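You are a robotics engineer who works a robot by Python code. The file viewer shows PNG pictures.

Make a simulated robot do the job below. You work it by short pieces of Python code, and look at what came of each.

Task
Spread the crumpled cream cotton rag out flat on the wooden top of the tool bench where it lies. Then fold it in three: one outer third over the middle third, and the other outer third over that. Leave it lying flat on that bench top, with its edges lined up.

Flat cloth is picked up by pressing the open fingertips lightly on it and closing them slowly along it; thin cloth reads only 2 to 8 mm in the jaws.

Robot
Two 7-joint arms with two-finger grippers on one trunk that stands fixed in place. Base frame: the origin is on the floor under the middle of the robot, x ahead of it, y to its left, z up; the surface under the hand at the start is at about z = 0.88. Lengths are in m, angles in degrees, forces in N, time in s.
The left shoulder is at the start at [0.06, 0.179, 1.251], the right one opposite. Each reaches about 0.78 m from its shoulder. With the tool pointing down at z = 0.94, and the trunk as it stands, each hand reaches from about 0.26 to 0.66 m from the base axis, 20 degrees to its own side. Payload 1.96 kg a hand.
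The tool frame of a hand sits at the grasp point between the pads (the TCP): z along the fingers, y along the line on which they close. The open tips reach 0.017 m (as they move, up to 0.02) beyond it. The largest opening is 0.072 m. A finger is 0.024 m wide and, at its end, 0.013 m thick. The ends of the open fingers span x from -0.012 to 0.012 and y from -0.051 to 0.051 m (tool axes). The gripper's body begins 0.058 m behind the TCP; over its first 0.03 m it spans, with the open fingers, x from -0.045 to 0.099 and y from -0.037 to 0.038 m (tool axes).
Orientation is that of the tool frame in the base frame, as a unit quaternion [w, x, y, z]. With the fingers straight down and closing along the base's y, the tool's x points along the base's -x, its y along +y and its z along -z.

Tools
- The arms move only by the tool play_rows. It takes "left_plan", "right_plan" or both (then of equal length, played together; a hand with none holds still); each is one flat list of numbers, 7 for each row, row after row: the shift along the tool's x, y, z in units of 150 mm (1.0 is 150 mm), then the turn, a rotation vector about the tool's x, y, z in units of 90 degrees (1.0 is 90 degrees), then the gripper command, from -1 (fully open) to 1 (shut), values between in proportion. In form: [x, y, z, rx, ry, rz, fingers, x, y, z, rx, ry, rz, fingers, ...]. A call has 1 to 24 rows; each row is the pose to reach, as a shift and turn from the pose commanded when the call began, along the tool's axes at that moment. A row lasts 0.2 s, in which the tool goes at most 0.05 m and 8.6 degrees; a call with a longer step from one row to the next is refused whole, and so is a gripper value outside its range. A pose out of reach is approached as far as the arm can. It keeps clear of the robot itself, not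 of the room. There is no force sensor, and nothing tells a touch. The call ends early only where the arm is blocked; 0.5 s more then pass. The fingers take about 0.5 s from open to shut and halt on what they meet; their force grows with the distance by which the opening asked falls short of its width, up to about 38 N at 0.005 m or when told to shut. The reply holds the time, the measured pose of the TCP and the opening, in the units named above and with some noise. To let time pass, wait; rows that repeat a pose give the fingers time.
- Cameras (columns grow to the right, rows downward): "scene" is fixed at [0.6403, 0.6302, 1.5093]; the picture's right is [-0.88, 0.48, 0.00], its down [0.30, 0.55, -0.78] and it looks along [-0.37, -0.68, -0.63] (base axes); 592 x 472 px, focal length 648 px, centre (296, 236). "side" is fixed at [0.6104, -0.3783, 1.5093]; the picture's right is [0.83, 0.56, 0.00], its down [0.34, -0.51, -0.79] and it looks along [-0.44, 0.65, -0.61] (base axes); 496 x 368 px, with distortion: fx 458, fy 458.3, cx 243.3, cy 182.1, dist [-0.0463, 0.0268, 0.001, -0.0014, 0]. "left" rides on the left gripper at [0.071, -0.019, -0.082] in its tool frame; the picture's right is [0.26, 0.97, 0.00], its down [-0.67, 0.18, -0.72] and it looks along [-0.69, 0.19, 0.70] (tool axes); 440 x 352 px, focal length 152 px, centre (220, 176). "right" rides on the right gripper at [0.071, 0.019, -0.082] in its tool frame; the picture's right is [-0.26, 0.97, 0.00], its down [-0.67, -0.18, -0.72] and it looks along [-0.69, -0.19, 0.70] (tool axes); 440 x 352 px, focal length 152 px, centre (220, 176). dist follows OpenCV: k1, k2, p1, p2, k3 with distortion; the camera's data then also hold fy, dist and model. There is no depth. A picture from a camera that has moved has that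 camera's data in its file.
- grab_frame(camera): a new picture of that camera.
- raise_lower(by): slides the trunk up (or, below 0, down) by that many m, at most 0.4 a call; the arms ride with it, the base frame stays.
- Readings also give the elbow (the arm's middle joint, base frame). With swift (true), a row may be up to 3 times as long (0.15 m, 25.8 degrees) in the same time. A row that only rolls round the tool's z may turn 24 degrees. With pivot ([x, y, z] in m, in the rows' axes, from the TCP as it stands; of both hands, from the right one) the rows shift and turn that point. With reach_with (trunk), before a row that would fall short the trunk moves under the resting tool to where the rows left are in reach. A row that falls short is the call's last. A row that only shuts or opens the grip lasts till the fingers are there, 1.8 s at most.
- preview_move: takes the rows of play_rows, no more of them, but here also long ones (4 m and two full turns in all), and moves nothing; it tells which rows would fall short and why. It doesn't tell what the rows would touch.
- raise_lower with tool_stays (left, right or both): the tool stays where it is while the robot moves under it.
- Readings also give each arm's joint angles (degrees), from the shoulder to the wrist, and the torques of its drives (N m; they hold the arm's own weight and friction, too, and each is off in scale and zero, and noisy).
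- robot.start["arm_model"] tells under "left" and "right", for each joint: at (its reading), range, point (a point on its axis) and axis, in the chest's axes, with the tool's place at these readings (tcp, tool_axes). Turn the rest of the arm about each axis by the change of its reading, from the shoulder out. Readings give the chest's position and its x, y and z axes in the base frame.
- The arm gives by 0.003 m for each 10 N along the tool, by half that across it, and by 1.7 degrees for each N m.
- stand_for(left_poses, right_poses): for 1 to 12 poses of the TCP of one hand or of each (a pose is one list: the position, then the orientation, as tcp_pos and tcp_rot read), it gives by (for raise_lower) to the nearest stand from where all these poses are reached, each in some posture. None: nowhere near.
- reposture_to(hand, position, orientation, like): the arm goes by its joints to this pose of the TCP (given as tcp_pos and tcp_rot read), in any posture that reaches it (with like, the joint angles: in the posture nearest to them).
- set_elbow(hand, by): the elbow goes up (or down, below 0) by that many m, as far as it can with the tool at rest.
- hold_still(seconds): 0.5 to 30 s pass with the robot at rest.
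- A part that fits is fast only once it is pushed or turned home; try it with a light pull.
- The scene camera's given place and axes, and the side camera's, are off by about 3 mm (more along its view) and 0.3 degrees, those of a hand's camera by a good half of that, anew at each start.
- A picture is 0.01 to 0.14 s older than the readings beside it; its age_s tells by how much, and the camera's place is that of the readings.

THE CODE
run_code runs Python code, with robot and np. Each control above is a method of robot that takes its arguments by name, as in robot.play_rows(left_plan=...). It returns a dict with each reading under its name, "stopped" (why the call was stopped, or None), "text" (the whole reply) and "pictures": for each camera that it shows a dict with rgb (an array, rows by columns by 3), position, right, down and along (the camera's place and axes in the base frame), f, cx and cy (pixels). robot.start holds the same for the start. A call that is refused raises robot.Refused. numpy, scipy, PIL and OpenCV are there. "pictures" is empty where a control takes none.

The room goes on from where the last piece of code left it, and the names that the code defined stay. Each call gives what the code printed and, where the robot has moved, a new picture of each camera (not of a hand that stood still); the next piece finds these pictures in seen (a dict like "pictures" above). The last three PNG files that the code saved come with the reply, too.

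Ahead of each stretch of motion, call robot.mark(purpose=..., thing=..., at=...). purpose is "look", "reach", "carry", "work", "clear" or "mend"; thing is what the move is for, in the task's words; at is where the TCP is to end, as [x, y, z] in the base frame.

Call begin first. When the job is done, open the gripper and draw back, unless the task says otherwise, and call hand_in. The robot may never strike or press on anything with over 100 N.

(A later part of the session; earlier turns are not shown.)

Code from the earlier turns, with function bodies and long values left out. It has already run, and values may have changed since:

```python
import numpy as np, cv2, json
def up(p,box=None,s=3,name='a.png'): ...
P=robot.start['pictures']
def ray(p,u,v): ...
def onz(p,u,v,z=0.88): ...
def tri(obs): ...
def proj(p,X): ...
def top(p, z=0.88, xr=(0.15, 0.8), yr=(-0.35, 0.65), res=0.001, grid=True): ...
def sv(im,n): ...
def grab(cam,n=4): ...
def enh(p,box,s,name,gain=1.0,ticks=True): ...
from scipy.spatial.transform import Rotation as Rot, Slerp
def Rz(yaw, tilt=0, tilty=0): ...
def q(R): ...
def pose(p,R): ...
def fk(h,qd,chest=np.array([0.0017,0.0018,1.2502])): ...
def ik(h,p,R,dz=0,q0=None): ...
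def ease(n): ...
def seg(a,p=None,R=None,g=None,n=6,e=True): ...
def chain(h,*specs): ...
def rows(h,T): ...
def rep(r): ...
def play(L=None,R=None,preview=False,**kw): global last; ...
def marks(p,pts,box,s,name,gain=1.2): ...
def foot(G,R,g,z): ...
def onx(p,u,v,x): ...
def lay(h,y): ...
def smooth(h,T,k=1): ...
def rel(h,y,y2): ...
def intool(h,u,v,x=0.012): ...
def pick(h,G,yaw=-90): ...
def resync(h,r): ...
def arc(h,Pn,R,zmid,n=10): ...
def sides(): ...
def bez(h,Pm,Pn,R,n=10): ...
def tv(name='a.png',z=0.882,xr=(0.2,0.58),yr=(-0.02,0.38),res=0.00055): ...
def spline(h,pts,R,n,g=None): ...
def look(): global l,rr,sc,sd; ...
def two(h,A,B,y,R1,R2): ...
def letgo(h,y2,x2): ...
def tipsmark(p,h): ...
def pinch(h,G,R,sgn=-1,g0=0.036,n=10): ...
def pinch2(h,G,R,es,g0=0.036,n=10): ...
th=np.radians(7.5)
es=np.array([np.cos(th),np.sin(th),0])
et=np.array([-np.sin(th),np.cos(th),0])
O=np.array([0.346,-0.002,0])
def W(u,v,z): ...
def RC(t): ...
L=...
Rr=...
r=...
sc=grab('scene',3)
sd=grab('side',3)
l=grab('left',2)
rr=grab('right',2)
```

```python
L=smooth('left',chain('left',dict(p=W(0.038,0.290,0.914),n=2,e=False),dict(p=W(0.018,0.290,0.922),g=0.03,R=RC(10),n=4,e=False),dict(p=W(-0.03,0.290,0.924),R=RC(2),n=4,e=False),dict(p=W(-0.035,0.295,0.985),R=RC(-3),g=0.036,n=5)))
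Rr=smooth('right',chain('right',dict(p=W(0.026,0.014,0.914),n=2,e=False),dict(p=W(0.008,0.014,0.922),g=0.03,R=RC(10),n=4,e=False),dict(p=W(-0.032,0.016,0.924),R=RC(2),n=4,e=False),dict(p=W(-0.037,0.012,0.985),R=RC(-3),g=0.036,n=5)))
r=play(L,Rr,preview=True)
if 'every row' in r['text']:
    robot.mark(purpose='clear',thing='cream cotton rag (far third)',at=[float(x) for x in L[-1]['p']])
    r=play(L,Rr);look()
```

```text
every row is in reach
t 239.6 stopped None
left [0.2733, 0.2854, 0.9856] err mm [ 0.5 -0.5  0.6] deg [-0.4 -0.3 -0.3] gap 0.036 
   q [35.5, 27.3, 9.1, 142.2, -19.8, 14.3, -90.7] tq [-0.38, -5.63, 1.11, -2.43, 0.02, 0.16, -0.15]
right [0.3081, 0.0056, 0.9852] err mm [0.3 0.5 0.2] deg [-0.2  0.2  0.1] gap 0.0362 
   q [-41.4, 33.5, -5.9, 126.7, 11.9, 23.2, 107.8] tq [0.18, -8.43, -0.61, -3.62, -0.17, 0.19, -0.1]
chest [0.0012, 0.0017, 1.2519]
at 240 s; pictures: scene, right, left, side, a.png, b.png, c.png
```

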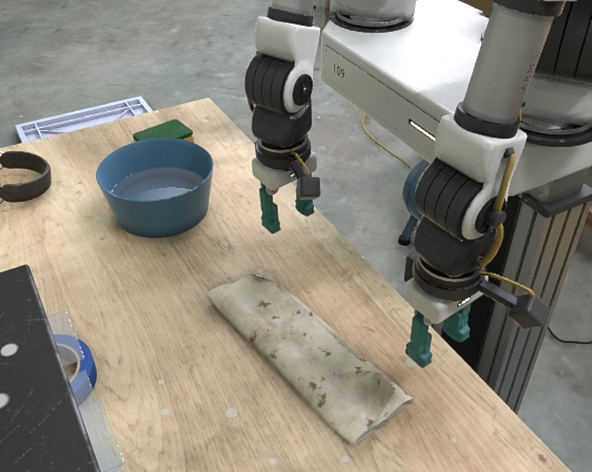

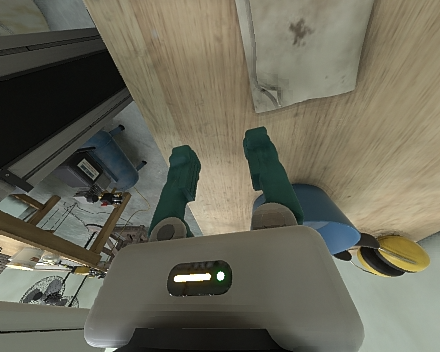

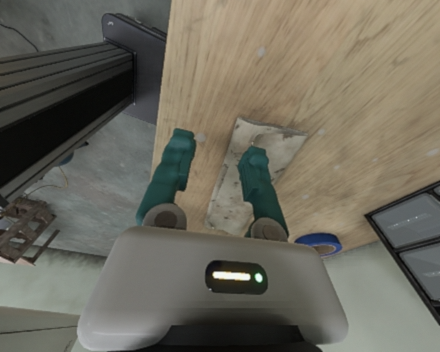

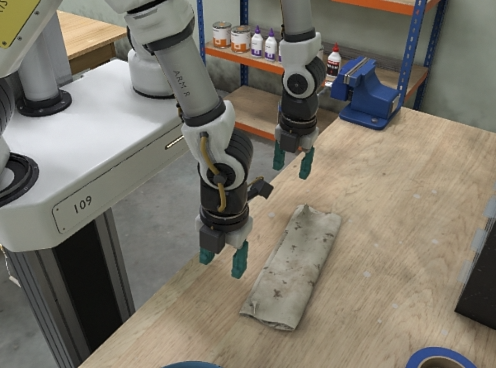

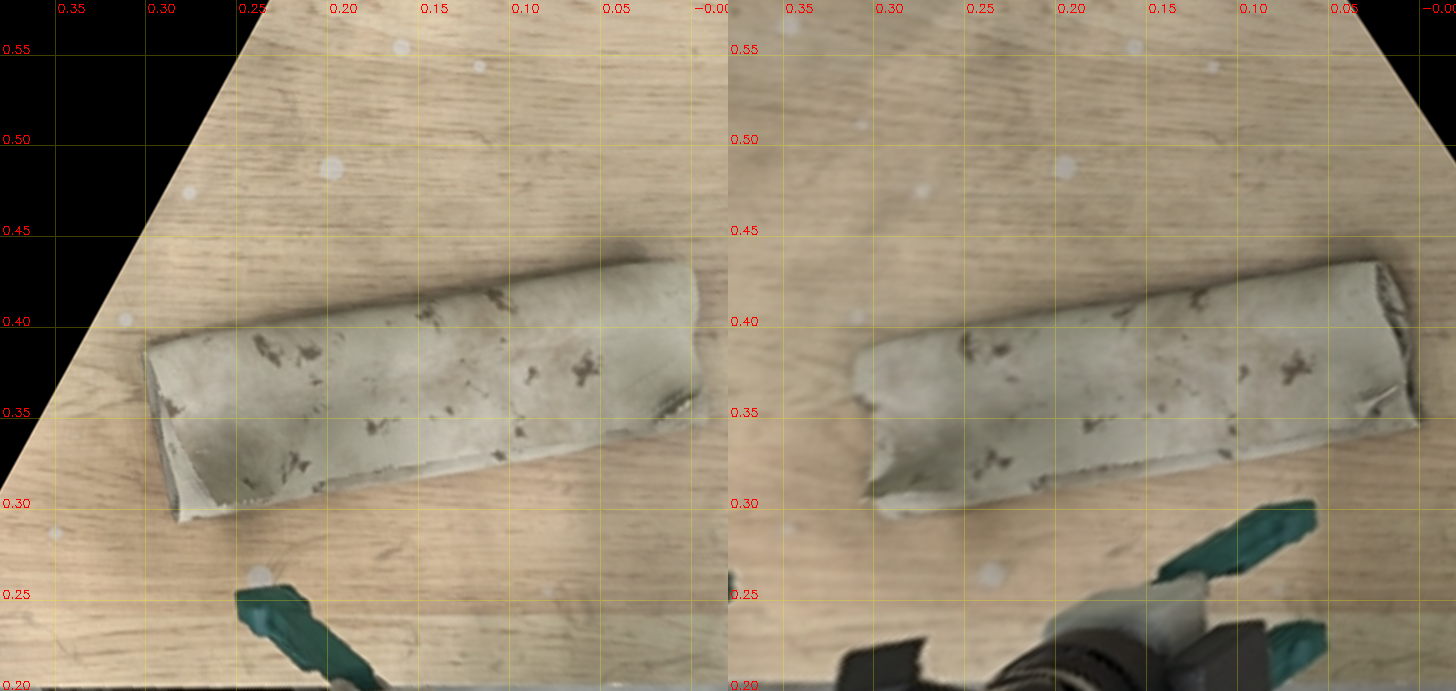

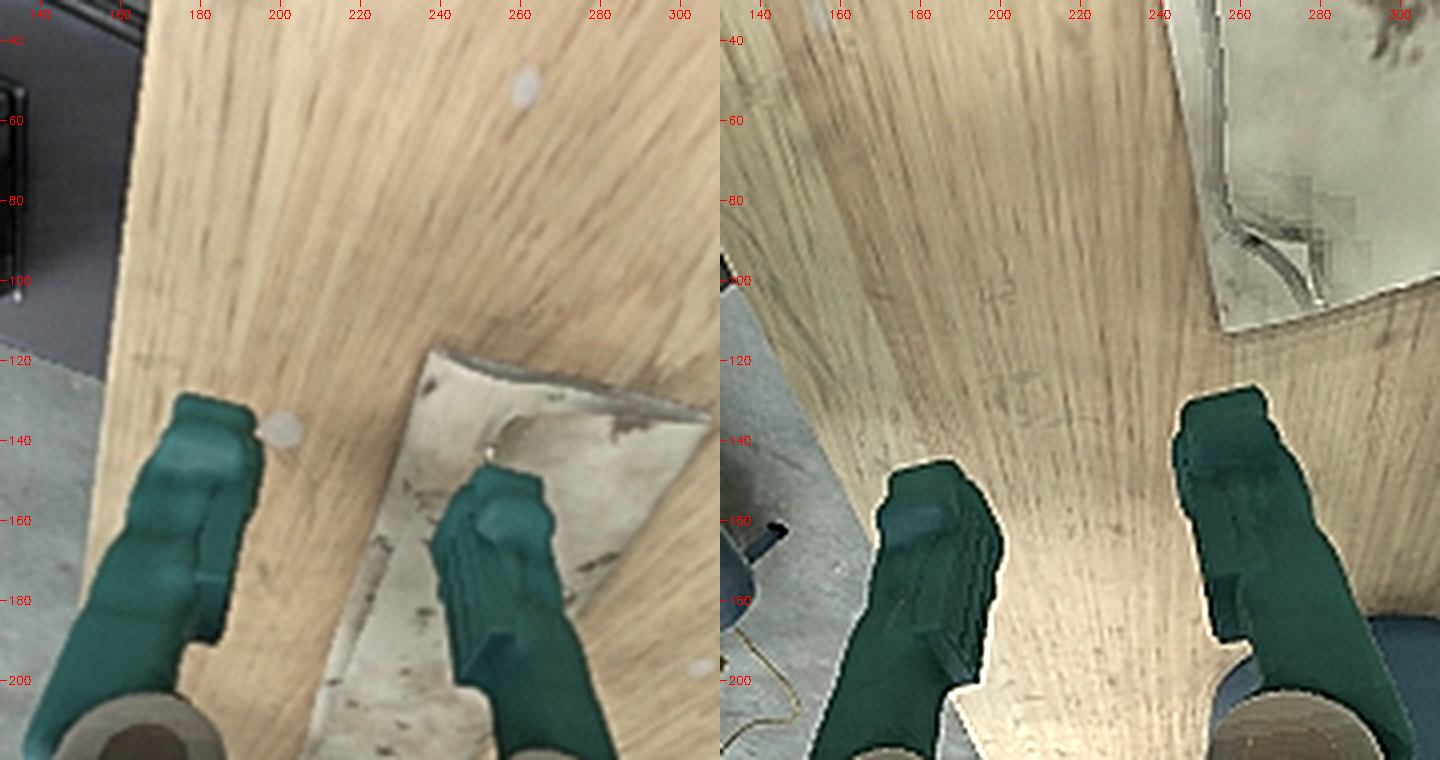

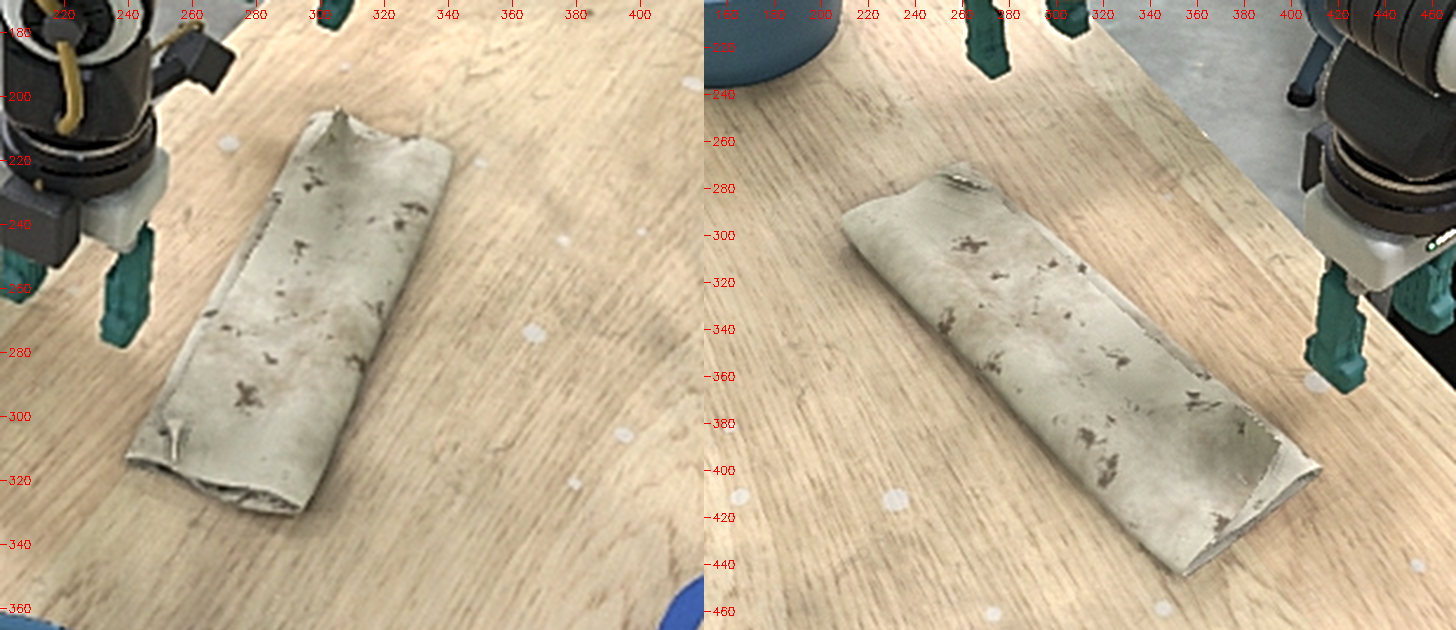

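```python
sc=grab('scene',4);sd=grab('side',4);l=grab('left',4);rr=grab('right',4)
sv(np.hstack([enh(sd,(232,285,304,340),10,None,1.3),enh(sc,(225,255,297,310),10,None,1.15)]),'a.png')
sv(np.hstack([enh(sd,(280,190,350,260),10,None,1.3),enh(sc,(345,365,420,450),700/85,None,1.15)[:700]]),'b.png')
sv(np.hstack([enh(rr,(235,60,305,125),10,None,1.4),enh(l,(215,105,315,170),10,None,1.3)]),'c.png')
```

```text
at 240 s; pictures: a.png, b.png, c.png
```

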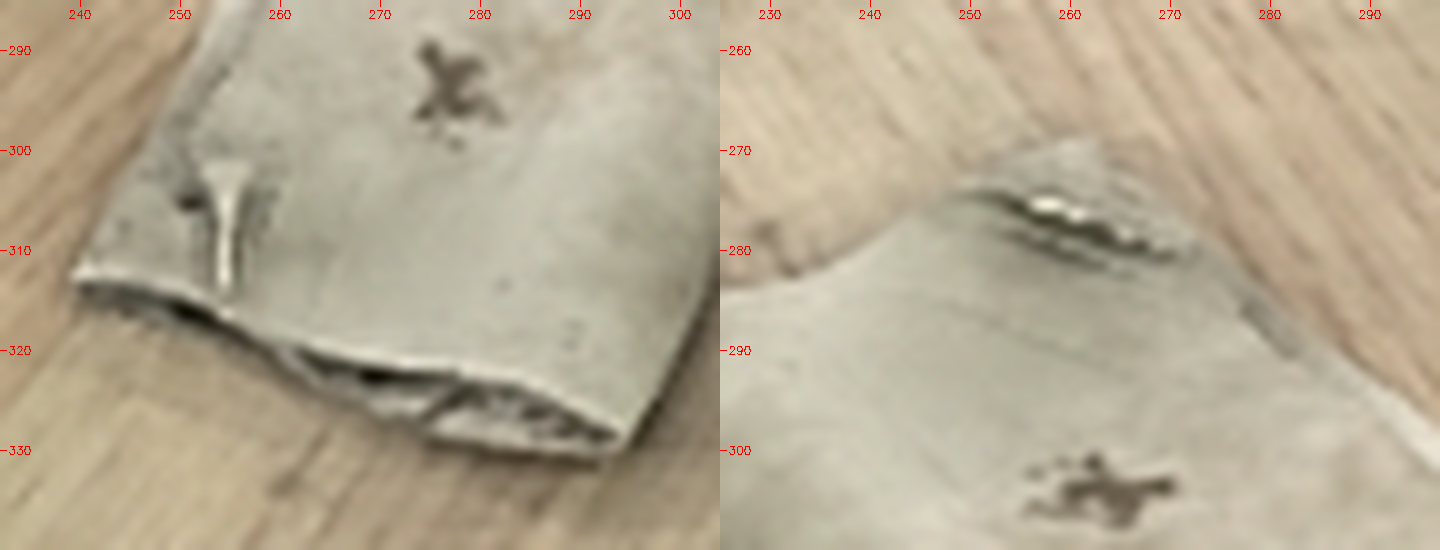

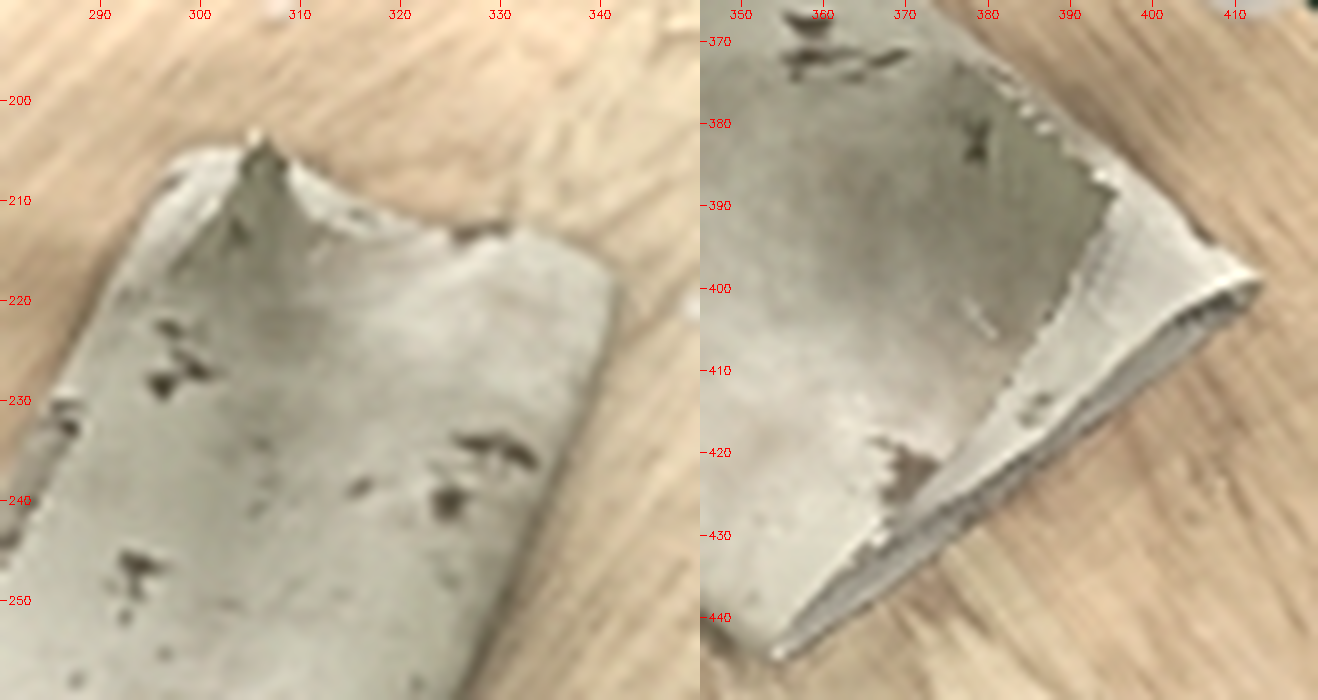

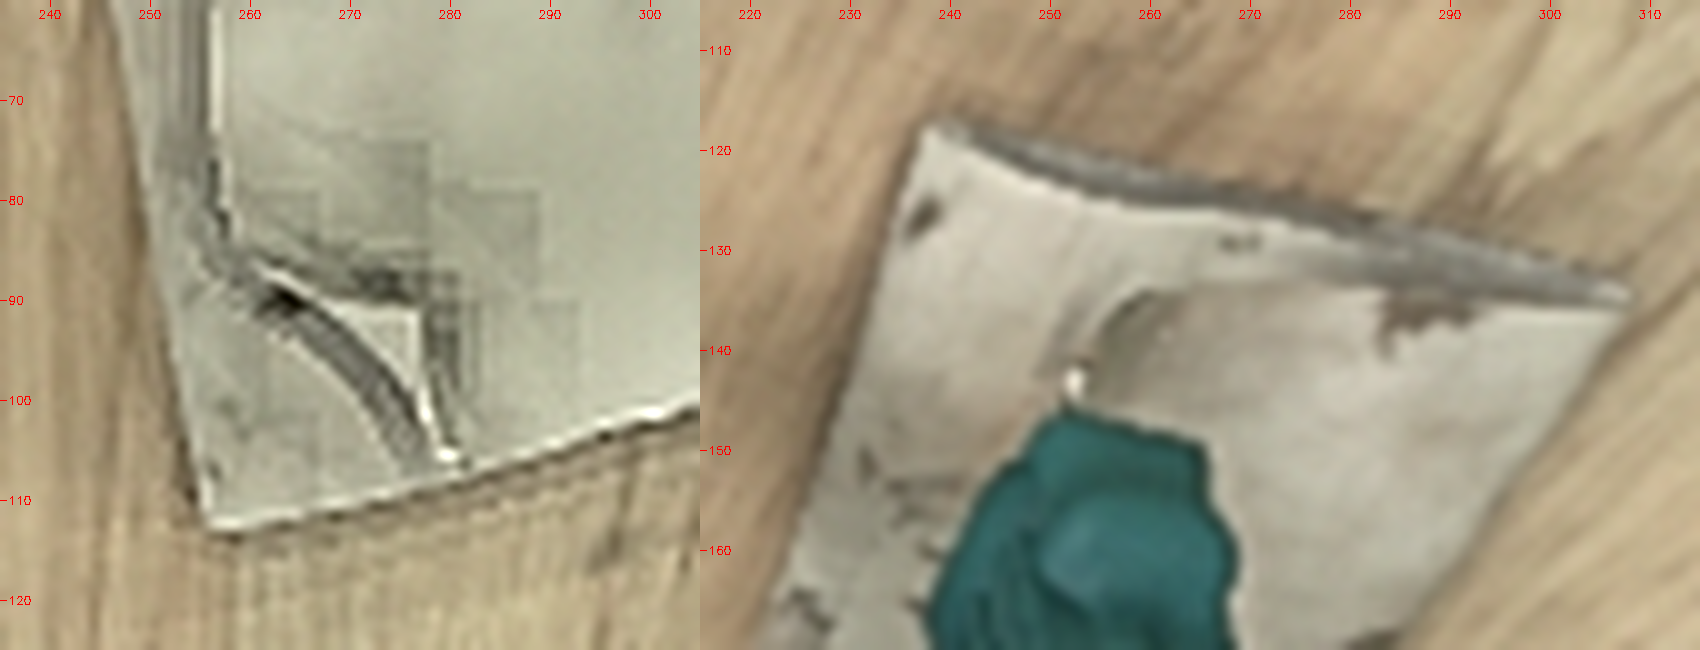

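```python
print('L tip',tri([(sd,305.7,203),(sc,395.5,388),(l,252.5,143)]))
print('L stain',tri([(sd,304,213.5),(sc,378.5,382)]),'stain2',tri([(sd,328,213),(sc,371,423),(l,287,136.5)]))
print('R tip',tri([(rr,277,91),(sd,257,301.5),(sc,266,279)]),tri([(rr,277,91),(sd,257,301.5)]))
print('R hinge side',tri([(rr,280.5,106.5),(sd,254.5,315),(sc,250,274)]),'R hinge hem',tri([(rr,259,86),(sd,251.5,302),(sc,272,280)]))
print('big stain',tri([(rr,299,31),(sd,277,293),(sc,263,304)]))
print('apex1 R',tri([(rr,256,113),(sd,239,313),(sc,261,268.5)]),'apex1 L',tri([(l,237.5,117.5),(sc,413,399)]))
print('apex2 L',tri([(l,308,134.5),(sc,354,444)]),'apex2 R',tri([(rr,354,91),(sd,294,330)]))
r=robot.hold_still(seconds=4)
sc=grab('scene',2);sd=grab('side',2);l=grab('left',2);rr=grab('right',2)
sv(np.hstack([enh(sd,(280,190,350,255),10,None,1.3),enh(rr,(235,60,305,125),10,None,1.4)]),'c.png')
```

```text
L tip (array([0.3172, 0.2745, 0.9115]), [0.002, 0.0023, 0.0034])
L stain (array([0.3259, 0.2554, 0.9024]), [0.0009, 0.0009]) stain2 (array([0.3601, 0.2908, 0.8934]), [0.003, 0.0018, 0.0036])
R tip (array([0.3604, 0.0248, 0.8965]), [0.0043, 0.0031, 0.0043]) (array([0.3625, 0.0226, 0.8994]), [0.0024, 0.0024])
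R hinge side (array([0.3704, 0.0033, 0.8912]), [0.0025, 0.0024, 0.0001]) R hinge hem (array([0.3478, 0.0253, 0.8863]), [0.0036, 0.0045, 0.0011])
big stain (array([0.3778, 0.063 , 0.8879]), [0.003, 0.0021, 0.0019])
apex1 R (array([ 0.3463, -0.0046,  0.8857]), [0.0037, 0.0019, 0.0028]) apex1 L (array([0.2924, 0.2809, 0.8812]), [0.0011, 0.0011])
apex2 L (array([0.3867, 0.2988, 0.883 ]), [0.0016, 0.0016]) apex2 R (array([0.4381, 0.0121, 0.8941]), [0.0023, 0.0023])
at 244 s; pictures: scene, side, c.png
```

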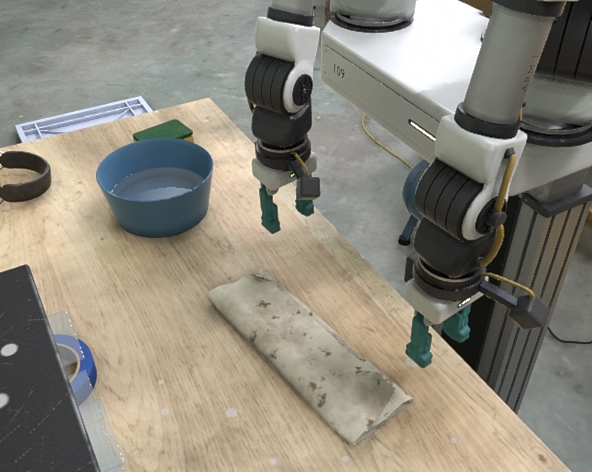

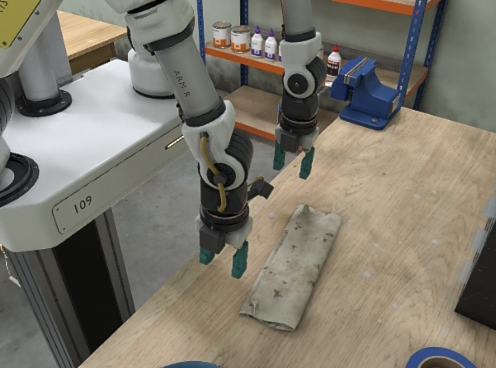

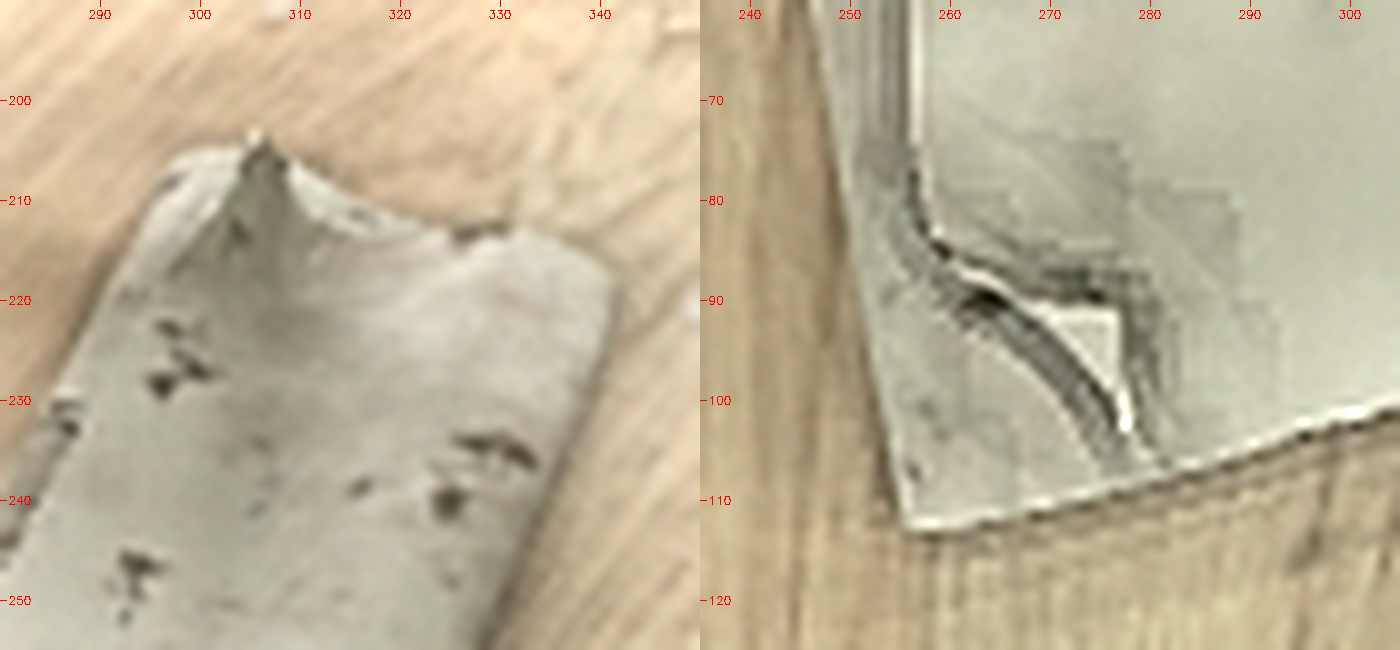

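```python
def stroke(h,H,n,yaw,pts,end):
    n=np.array([n[0],n[1],0]);H=np.array([H[0],H[1],0]);R=Rz(yaw)
    Q=[H+n*(d+0.021)+[0,0,z+0.020] for d,z in pts]
    T=smooth(h,chain(h,dict(p=Q[0]+[0,0,0.028],R=R,g=0.032,n=6),dict(p=Q[0],n=3,e=False)))
    for p in Q[1:]: T.append(dict(p=p,R=R,g=0.032))
    T+=seg(T[-1],p=Q[-1]+[0,0,0.025],n=2,e=False)
    T+=seg(T[-1],p=end,g=0.072,n=5)
    return T
L=stroke('left',(0.3014,0.2826),(-0.859,0.51),-120,[(-0.034,0.900),(-0.027,0.897),(-0.020,0.894),(-0.012,0.891),(-0.004,0.889),(0.002,0.887),(0.003,0.8862),(0.003,0.8862)],[0.285,0.31,1.02])
Rr=stroke('right',(0.361,0.0138),(-0.695,-0.718),-44,[(-0.018,0.8925),(-0.011,0.8925),(-0.004,0.894),(0.003,0.894),(0.010,0.891),(0.015,0.888),(0.016,0.8865),(0.016,0.8865)],[0.31,-0.03,1.02])
print(len(L),len(Rr))
r=play(L,Rr,preview=True)
def ends():
    global sc,sd,l,rr
    sc=grab('scene',3);sd=grab('side',3);l=grab('left',2);rr=grab('right',2)
    tv(z=0.886,xr=(0.25,0.5),yr=(-0.04,0.34),res=0.0005)
    sv(np.hstack([enh(sd,(232,285,304,340),10,None,1.3),enh(sc,(205,255,297,310),10,None,1.15)]),'b.png')
    sv(np.hstack([enh(sd,(280,190,350,260),10,None,1.3),enh(sc,(345,365,420,450),700/85,None,1.15)[:700]]),'c.png')
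if 'every row' in r['text']:
    robot.mark(purpose='work',thing='cream cotton rag (smooth the two top corners)',at=[float(x) for x in L[15]['p']])
    r=play(L[:16],Rr[:16])
    robot.mark(purpose='clear',thing='cream cotton rag',at=[0.285,0.31,1.02])
    if not r['stopped']: r=play(L[16:],Rr[16:])
    ends()
```

```text
23 23
every row is in reach
t 247.1 stopped None
left [0.2813, 0.2955, 0.9051] err mm [ 0.5  0.7 -1.1] deg [-0.4  0.3 -0.3] gap 0.032 
   q [26.6, 47.0, -1.0, 134.3, -41.3, -1.3, -106.2] tq [-0.72, -7.0, 0.73, -0.88, 0.0, 0.11, -0.12]
right [0.3348, -0.0116, 0.9081] err mm [-0.5  1.2  1.6] deg [-0.1 -0.1  0.1] gap 0.0324 
   q [-30.8, 49.8, 0.4, 119.6, -2.2, 10.4, 77.2] tq [-0.37, -9.46, -0.26, -3.11, -0.18, 0.18, -0.03]
chest [0.0017, 0.0017, 1.2519]
t 249.0 stopped None
left [0.284, 0.3099, 1.0201] err mm [-1.  -0.1  0.1] deg [0. 0. 0.] gap 0.072 
   q [59.9, 22.3, 29.6, 141.3, -30.3, 21.7, -123.8] tq [-0.9, -4.74, 1.34, -3.71, -0.03, 0.03, -0.16]
right [0.3097, -0.0304, 1.0197] err mm [-0.3 -0.4 -0.3] deg [ 0.1 -0.4 -0.2] gap 0.0717 
   q [-30.1, 22.9, 0.7, 134.8, -1.1, 21.9, 75.8] tq [-0.3, -7.46, -0.34, -3.98, -0.25, 0.2, -0.05]
chest [0.0019, 0.0008, 1.2506]
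at 249 s; pictures: scene, right, left, side, a.png, b.png, c.png
```

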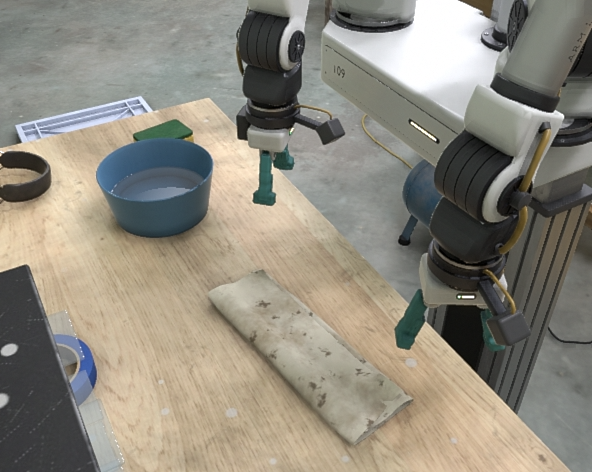

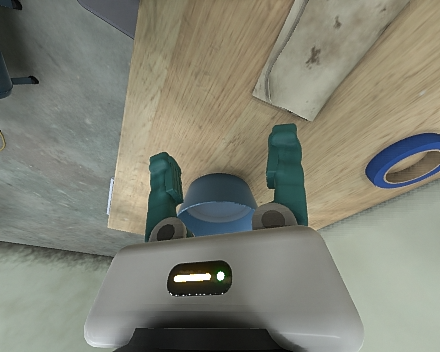

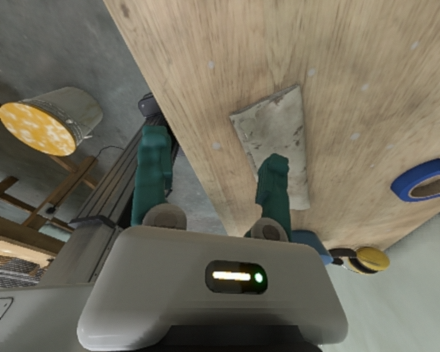

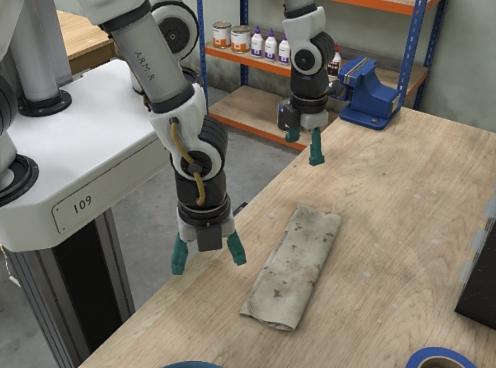

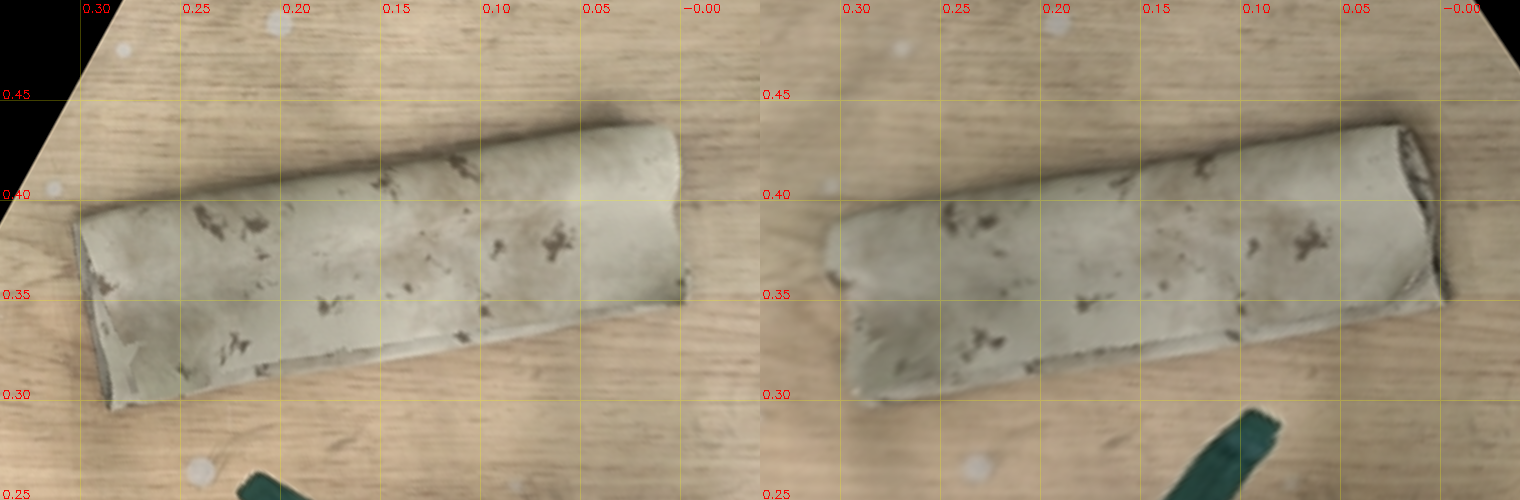

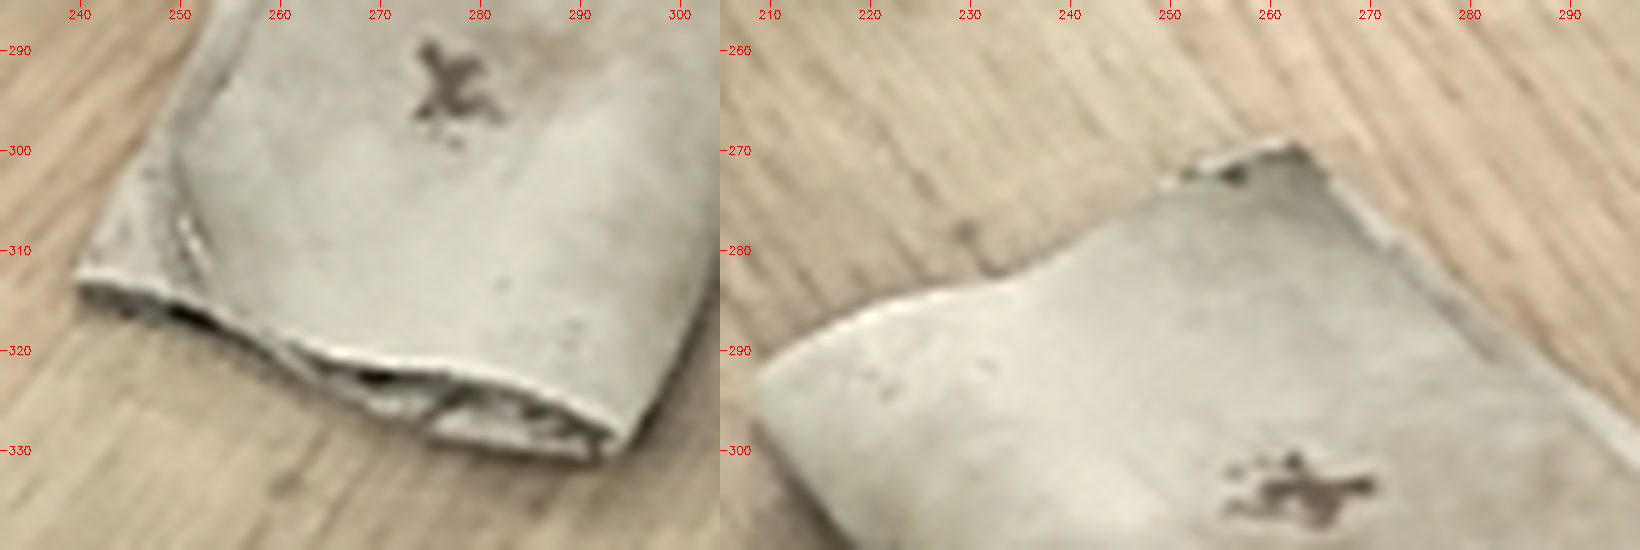

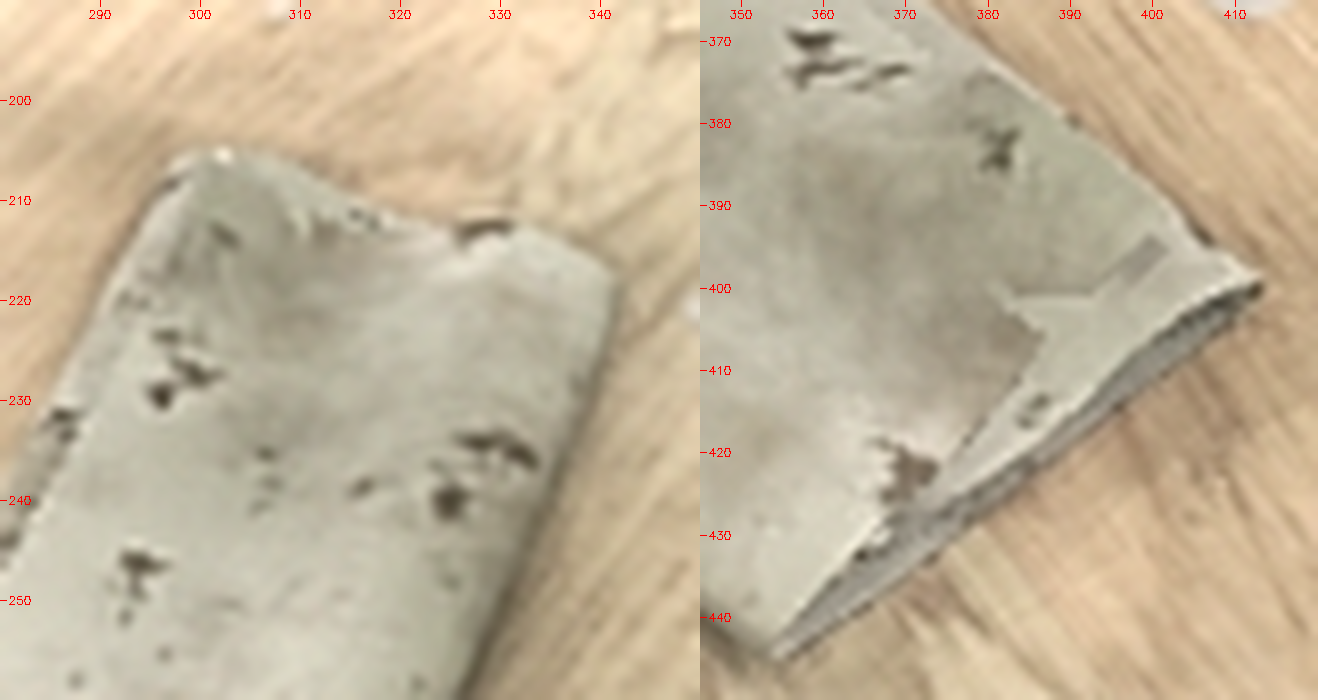

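```python
print('L tip',tri([(sd,302.3,205.5),(sc,402,394.5)]),'R tip',tri([(sd,251,308.5),(sc,262.5,269.5)]))
for n,a,b in [('big',(277,293),(263,304)),('s1',(328,212.8),(371,423)),('s2',(302.5,213.7),(381.3,383.3))]:
    print(n,tri([(sd,*a),(sc,*b)]))
# height map of the top surface by plane sweep between the two fixed cameras
zs=np.arange(0.880,0.916,0.002);S=[]
def g(p,z):
    im=cv2.cvtColor(top(p,z,(0.27,0.46),(-0.02,0.32),0.001,False),cv2.COLOR_RGB2GRAY).astype(np.float32)
    im=cv2.GaussianBlur(im,(0,0),1.2);return im-cv2.GaussianBlur(im,(0,0),5)
for z in zs:
    a,b=g(sc,z),g(sd,z);f=lambda x:cv2.GaussianBlur(x,(0,0),7)
    S.append(f(a*b)/np.sqrt(f(a*a)*f(b*b)+1e-3))
S=np.array(S);H=zs[S.argmax(0)];Cn=S.max(0)
O2=np.array([0.349,-0.003]);e1=np.array([0.983,0.185]);e2=np.array([-0.185,0.983])
for u in (0.075,0.05,0.025):
    row=[]
    for v in np.arange(0.04,0.27,0.03):
        x,y=O2+u*e1+v*e2;i,j=int((0.46-x)/0.001),int((0.32-y)/0.001)
        row.append('%3d'%round((H[i,j]-0.88)*1000) if Cn[i,j]>0.6 else '  ?')
    print(u,row)
enh(rr,(235,0,400,135),6,'a.png',1.35);enh(l,(215,70,325,220),6,'b.png',1.3)
sv(np.hstack([P['scene']['rgb'],sc['rgb']]),'c.png')
```

```text
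L tip (array([0.3094, 0.2802, 0.8975]), [0.0005, 0.0005]) R tip (array([0.358 , 0.0101, 0.8964]), [0.0044, 0.0044])
big (array([0.3796, 0.0639, 0.8896]), [0.0006, 0.0006])
s1 (array([0.3612, 0.2933, 0.8941]), [0.001, 0.001])
s2 (array([0.3223, 0.2565, 0.8992]), [0.0008, 0.0008])
0.075 [' 16', ' 18', '  ?', '  ?', ' 14', ' 14', ' 14', ' 12']
0.05 ['  8', '  8', '  8', '  8', '  6', '  ?', '  ?', '  8']
0.025 ['  6', ' 10', '  8', '  8', '  6', '  6', '  8', '  ?']
at 249 s; pictures: a.png, b.png, c.png
```

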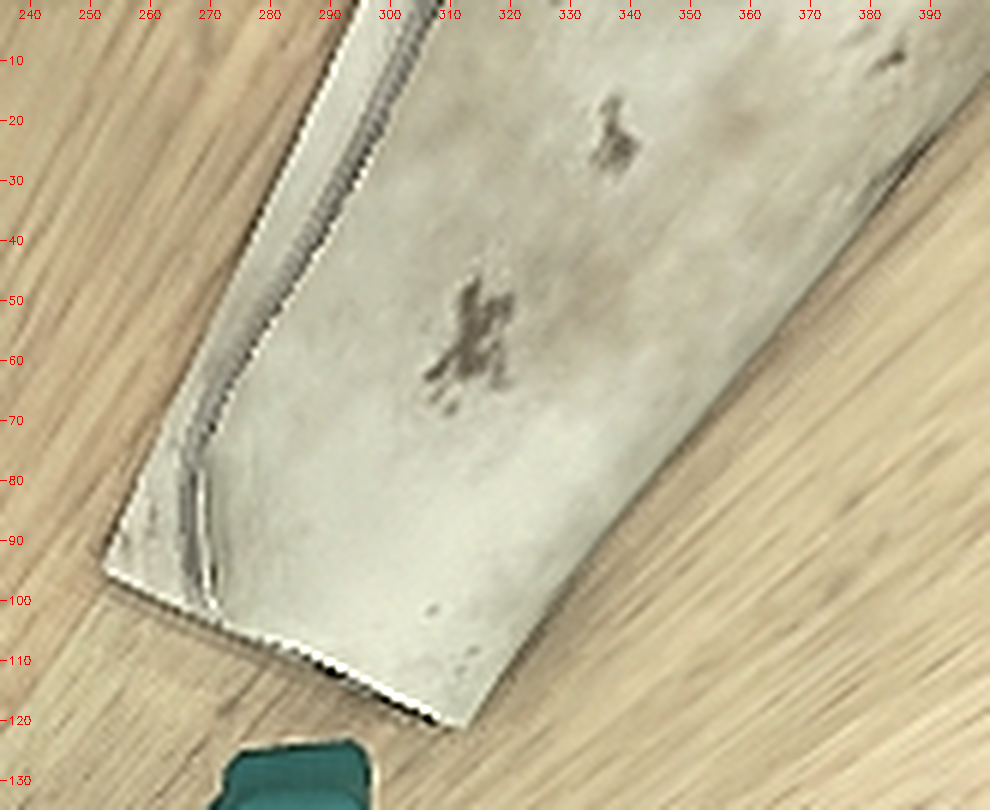

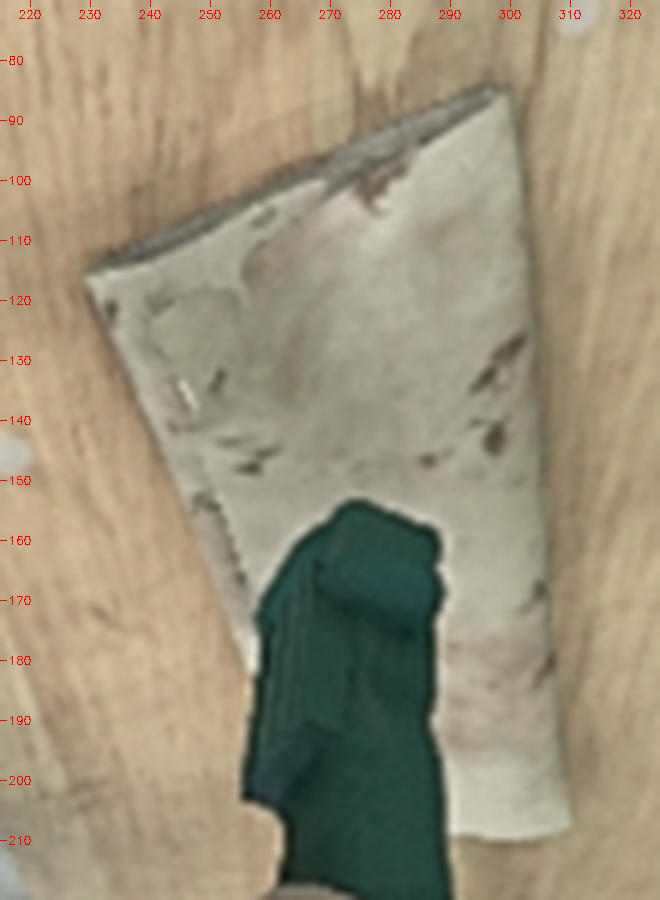

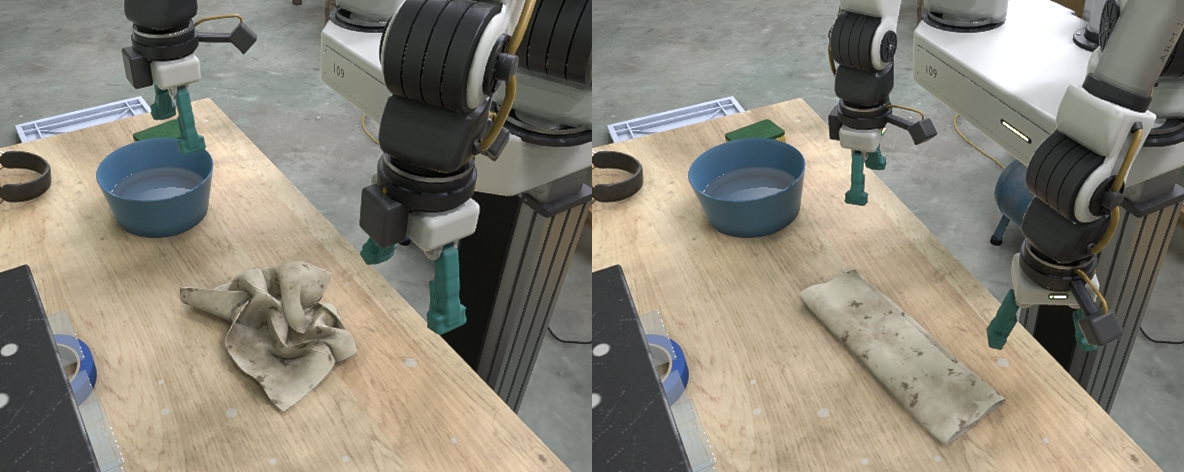

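Request:
hand_in()

```text
Handed in.
```

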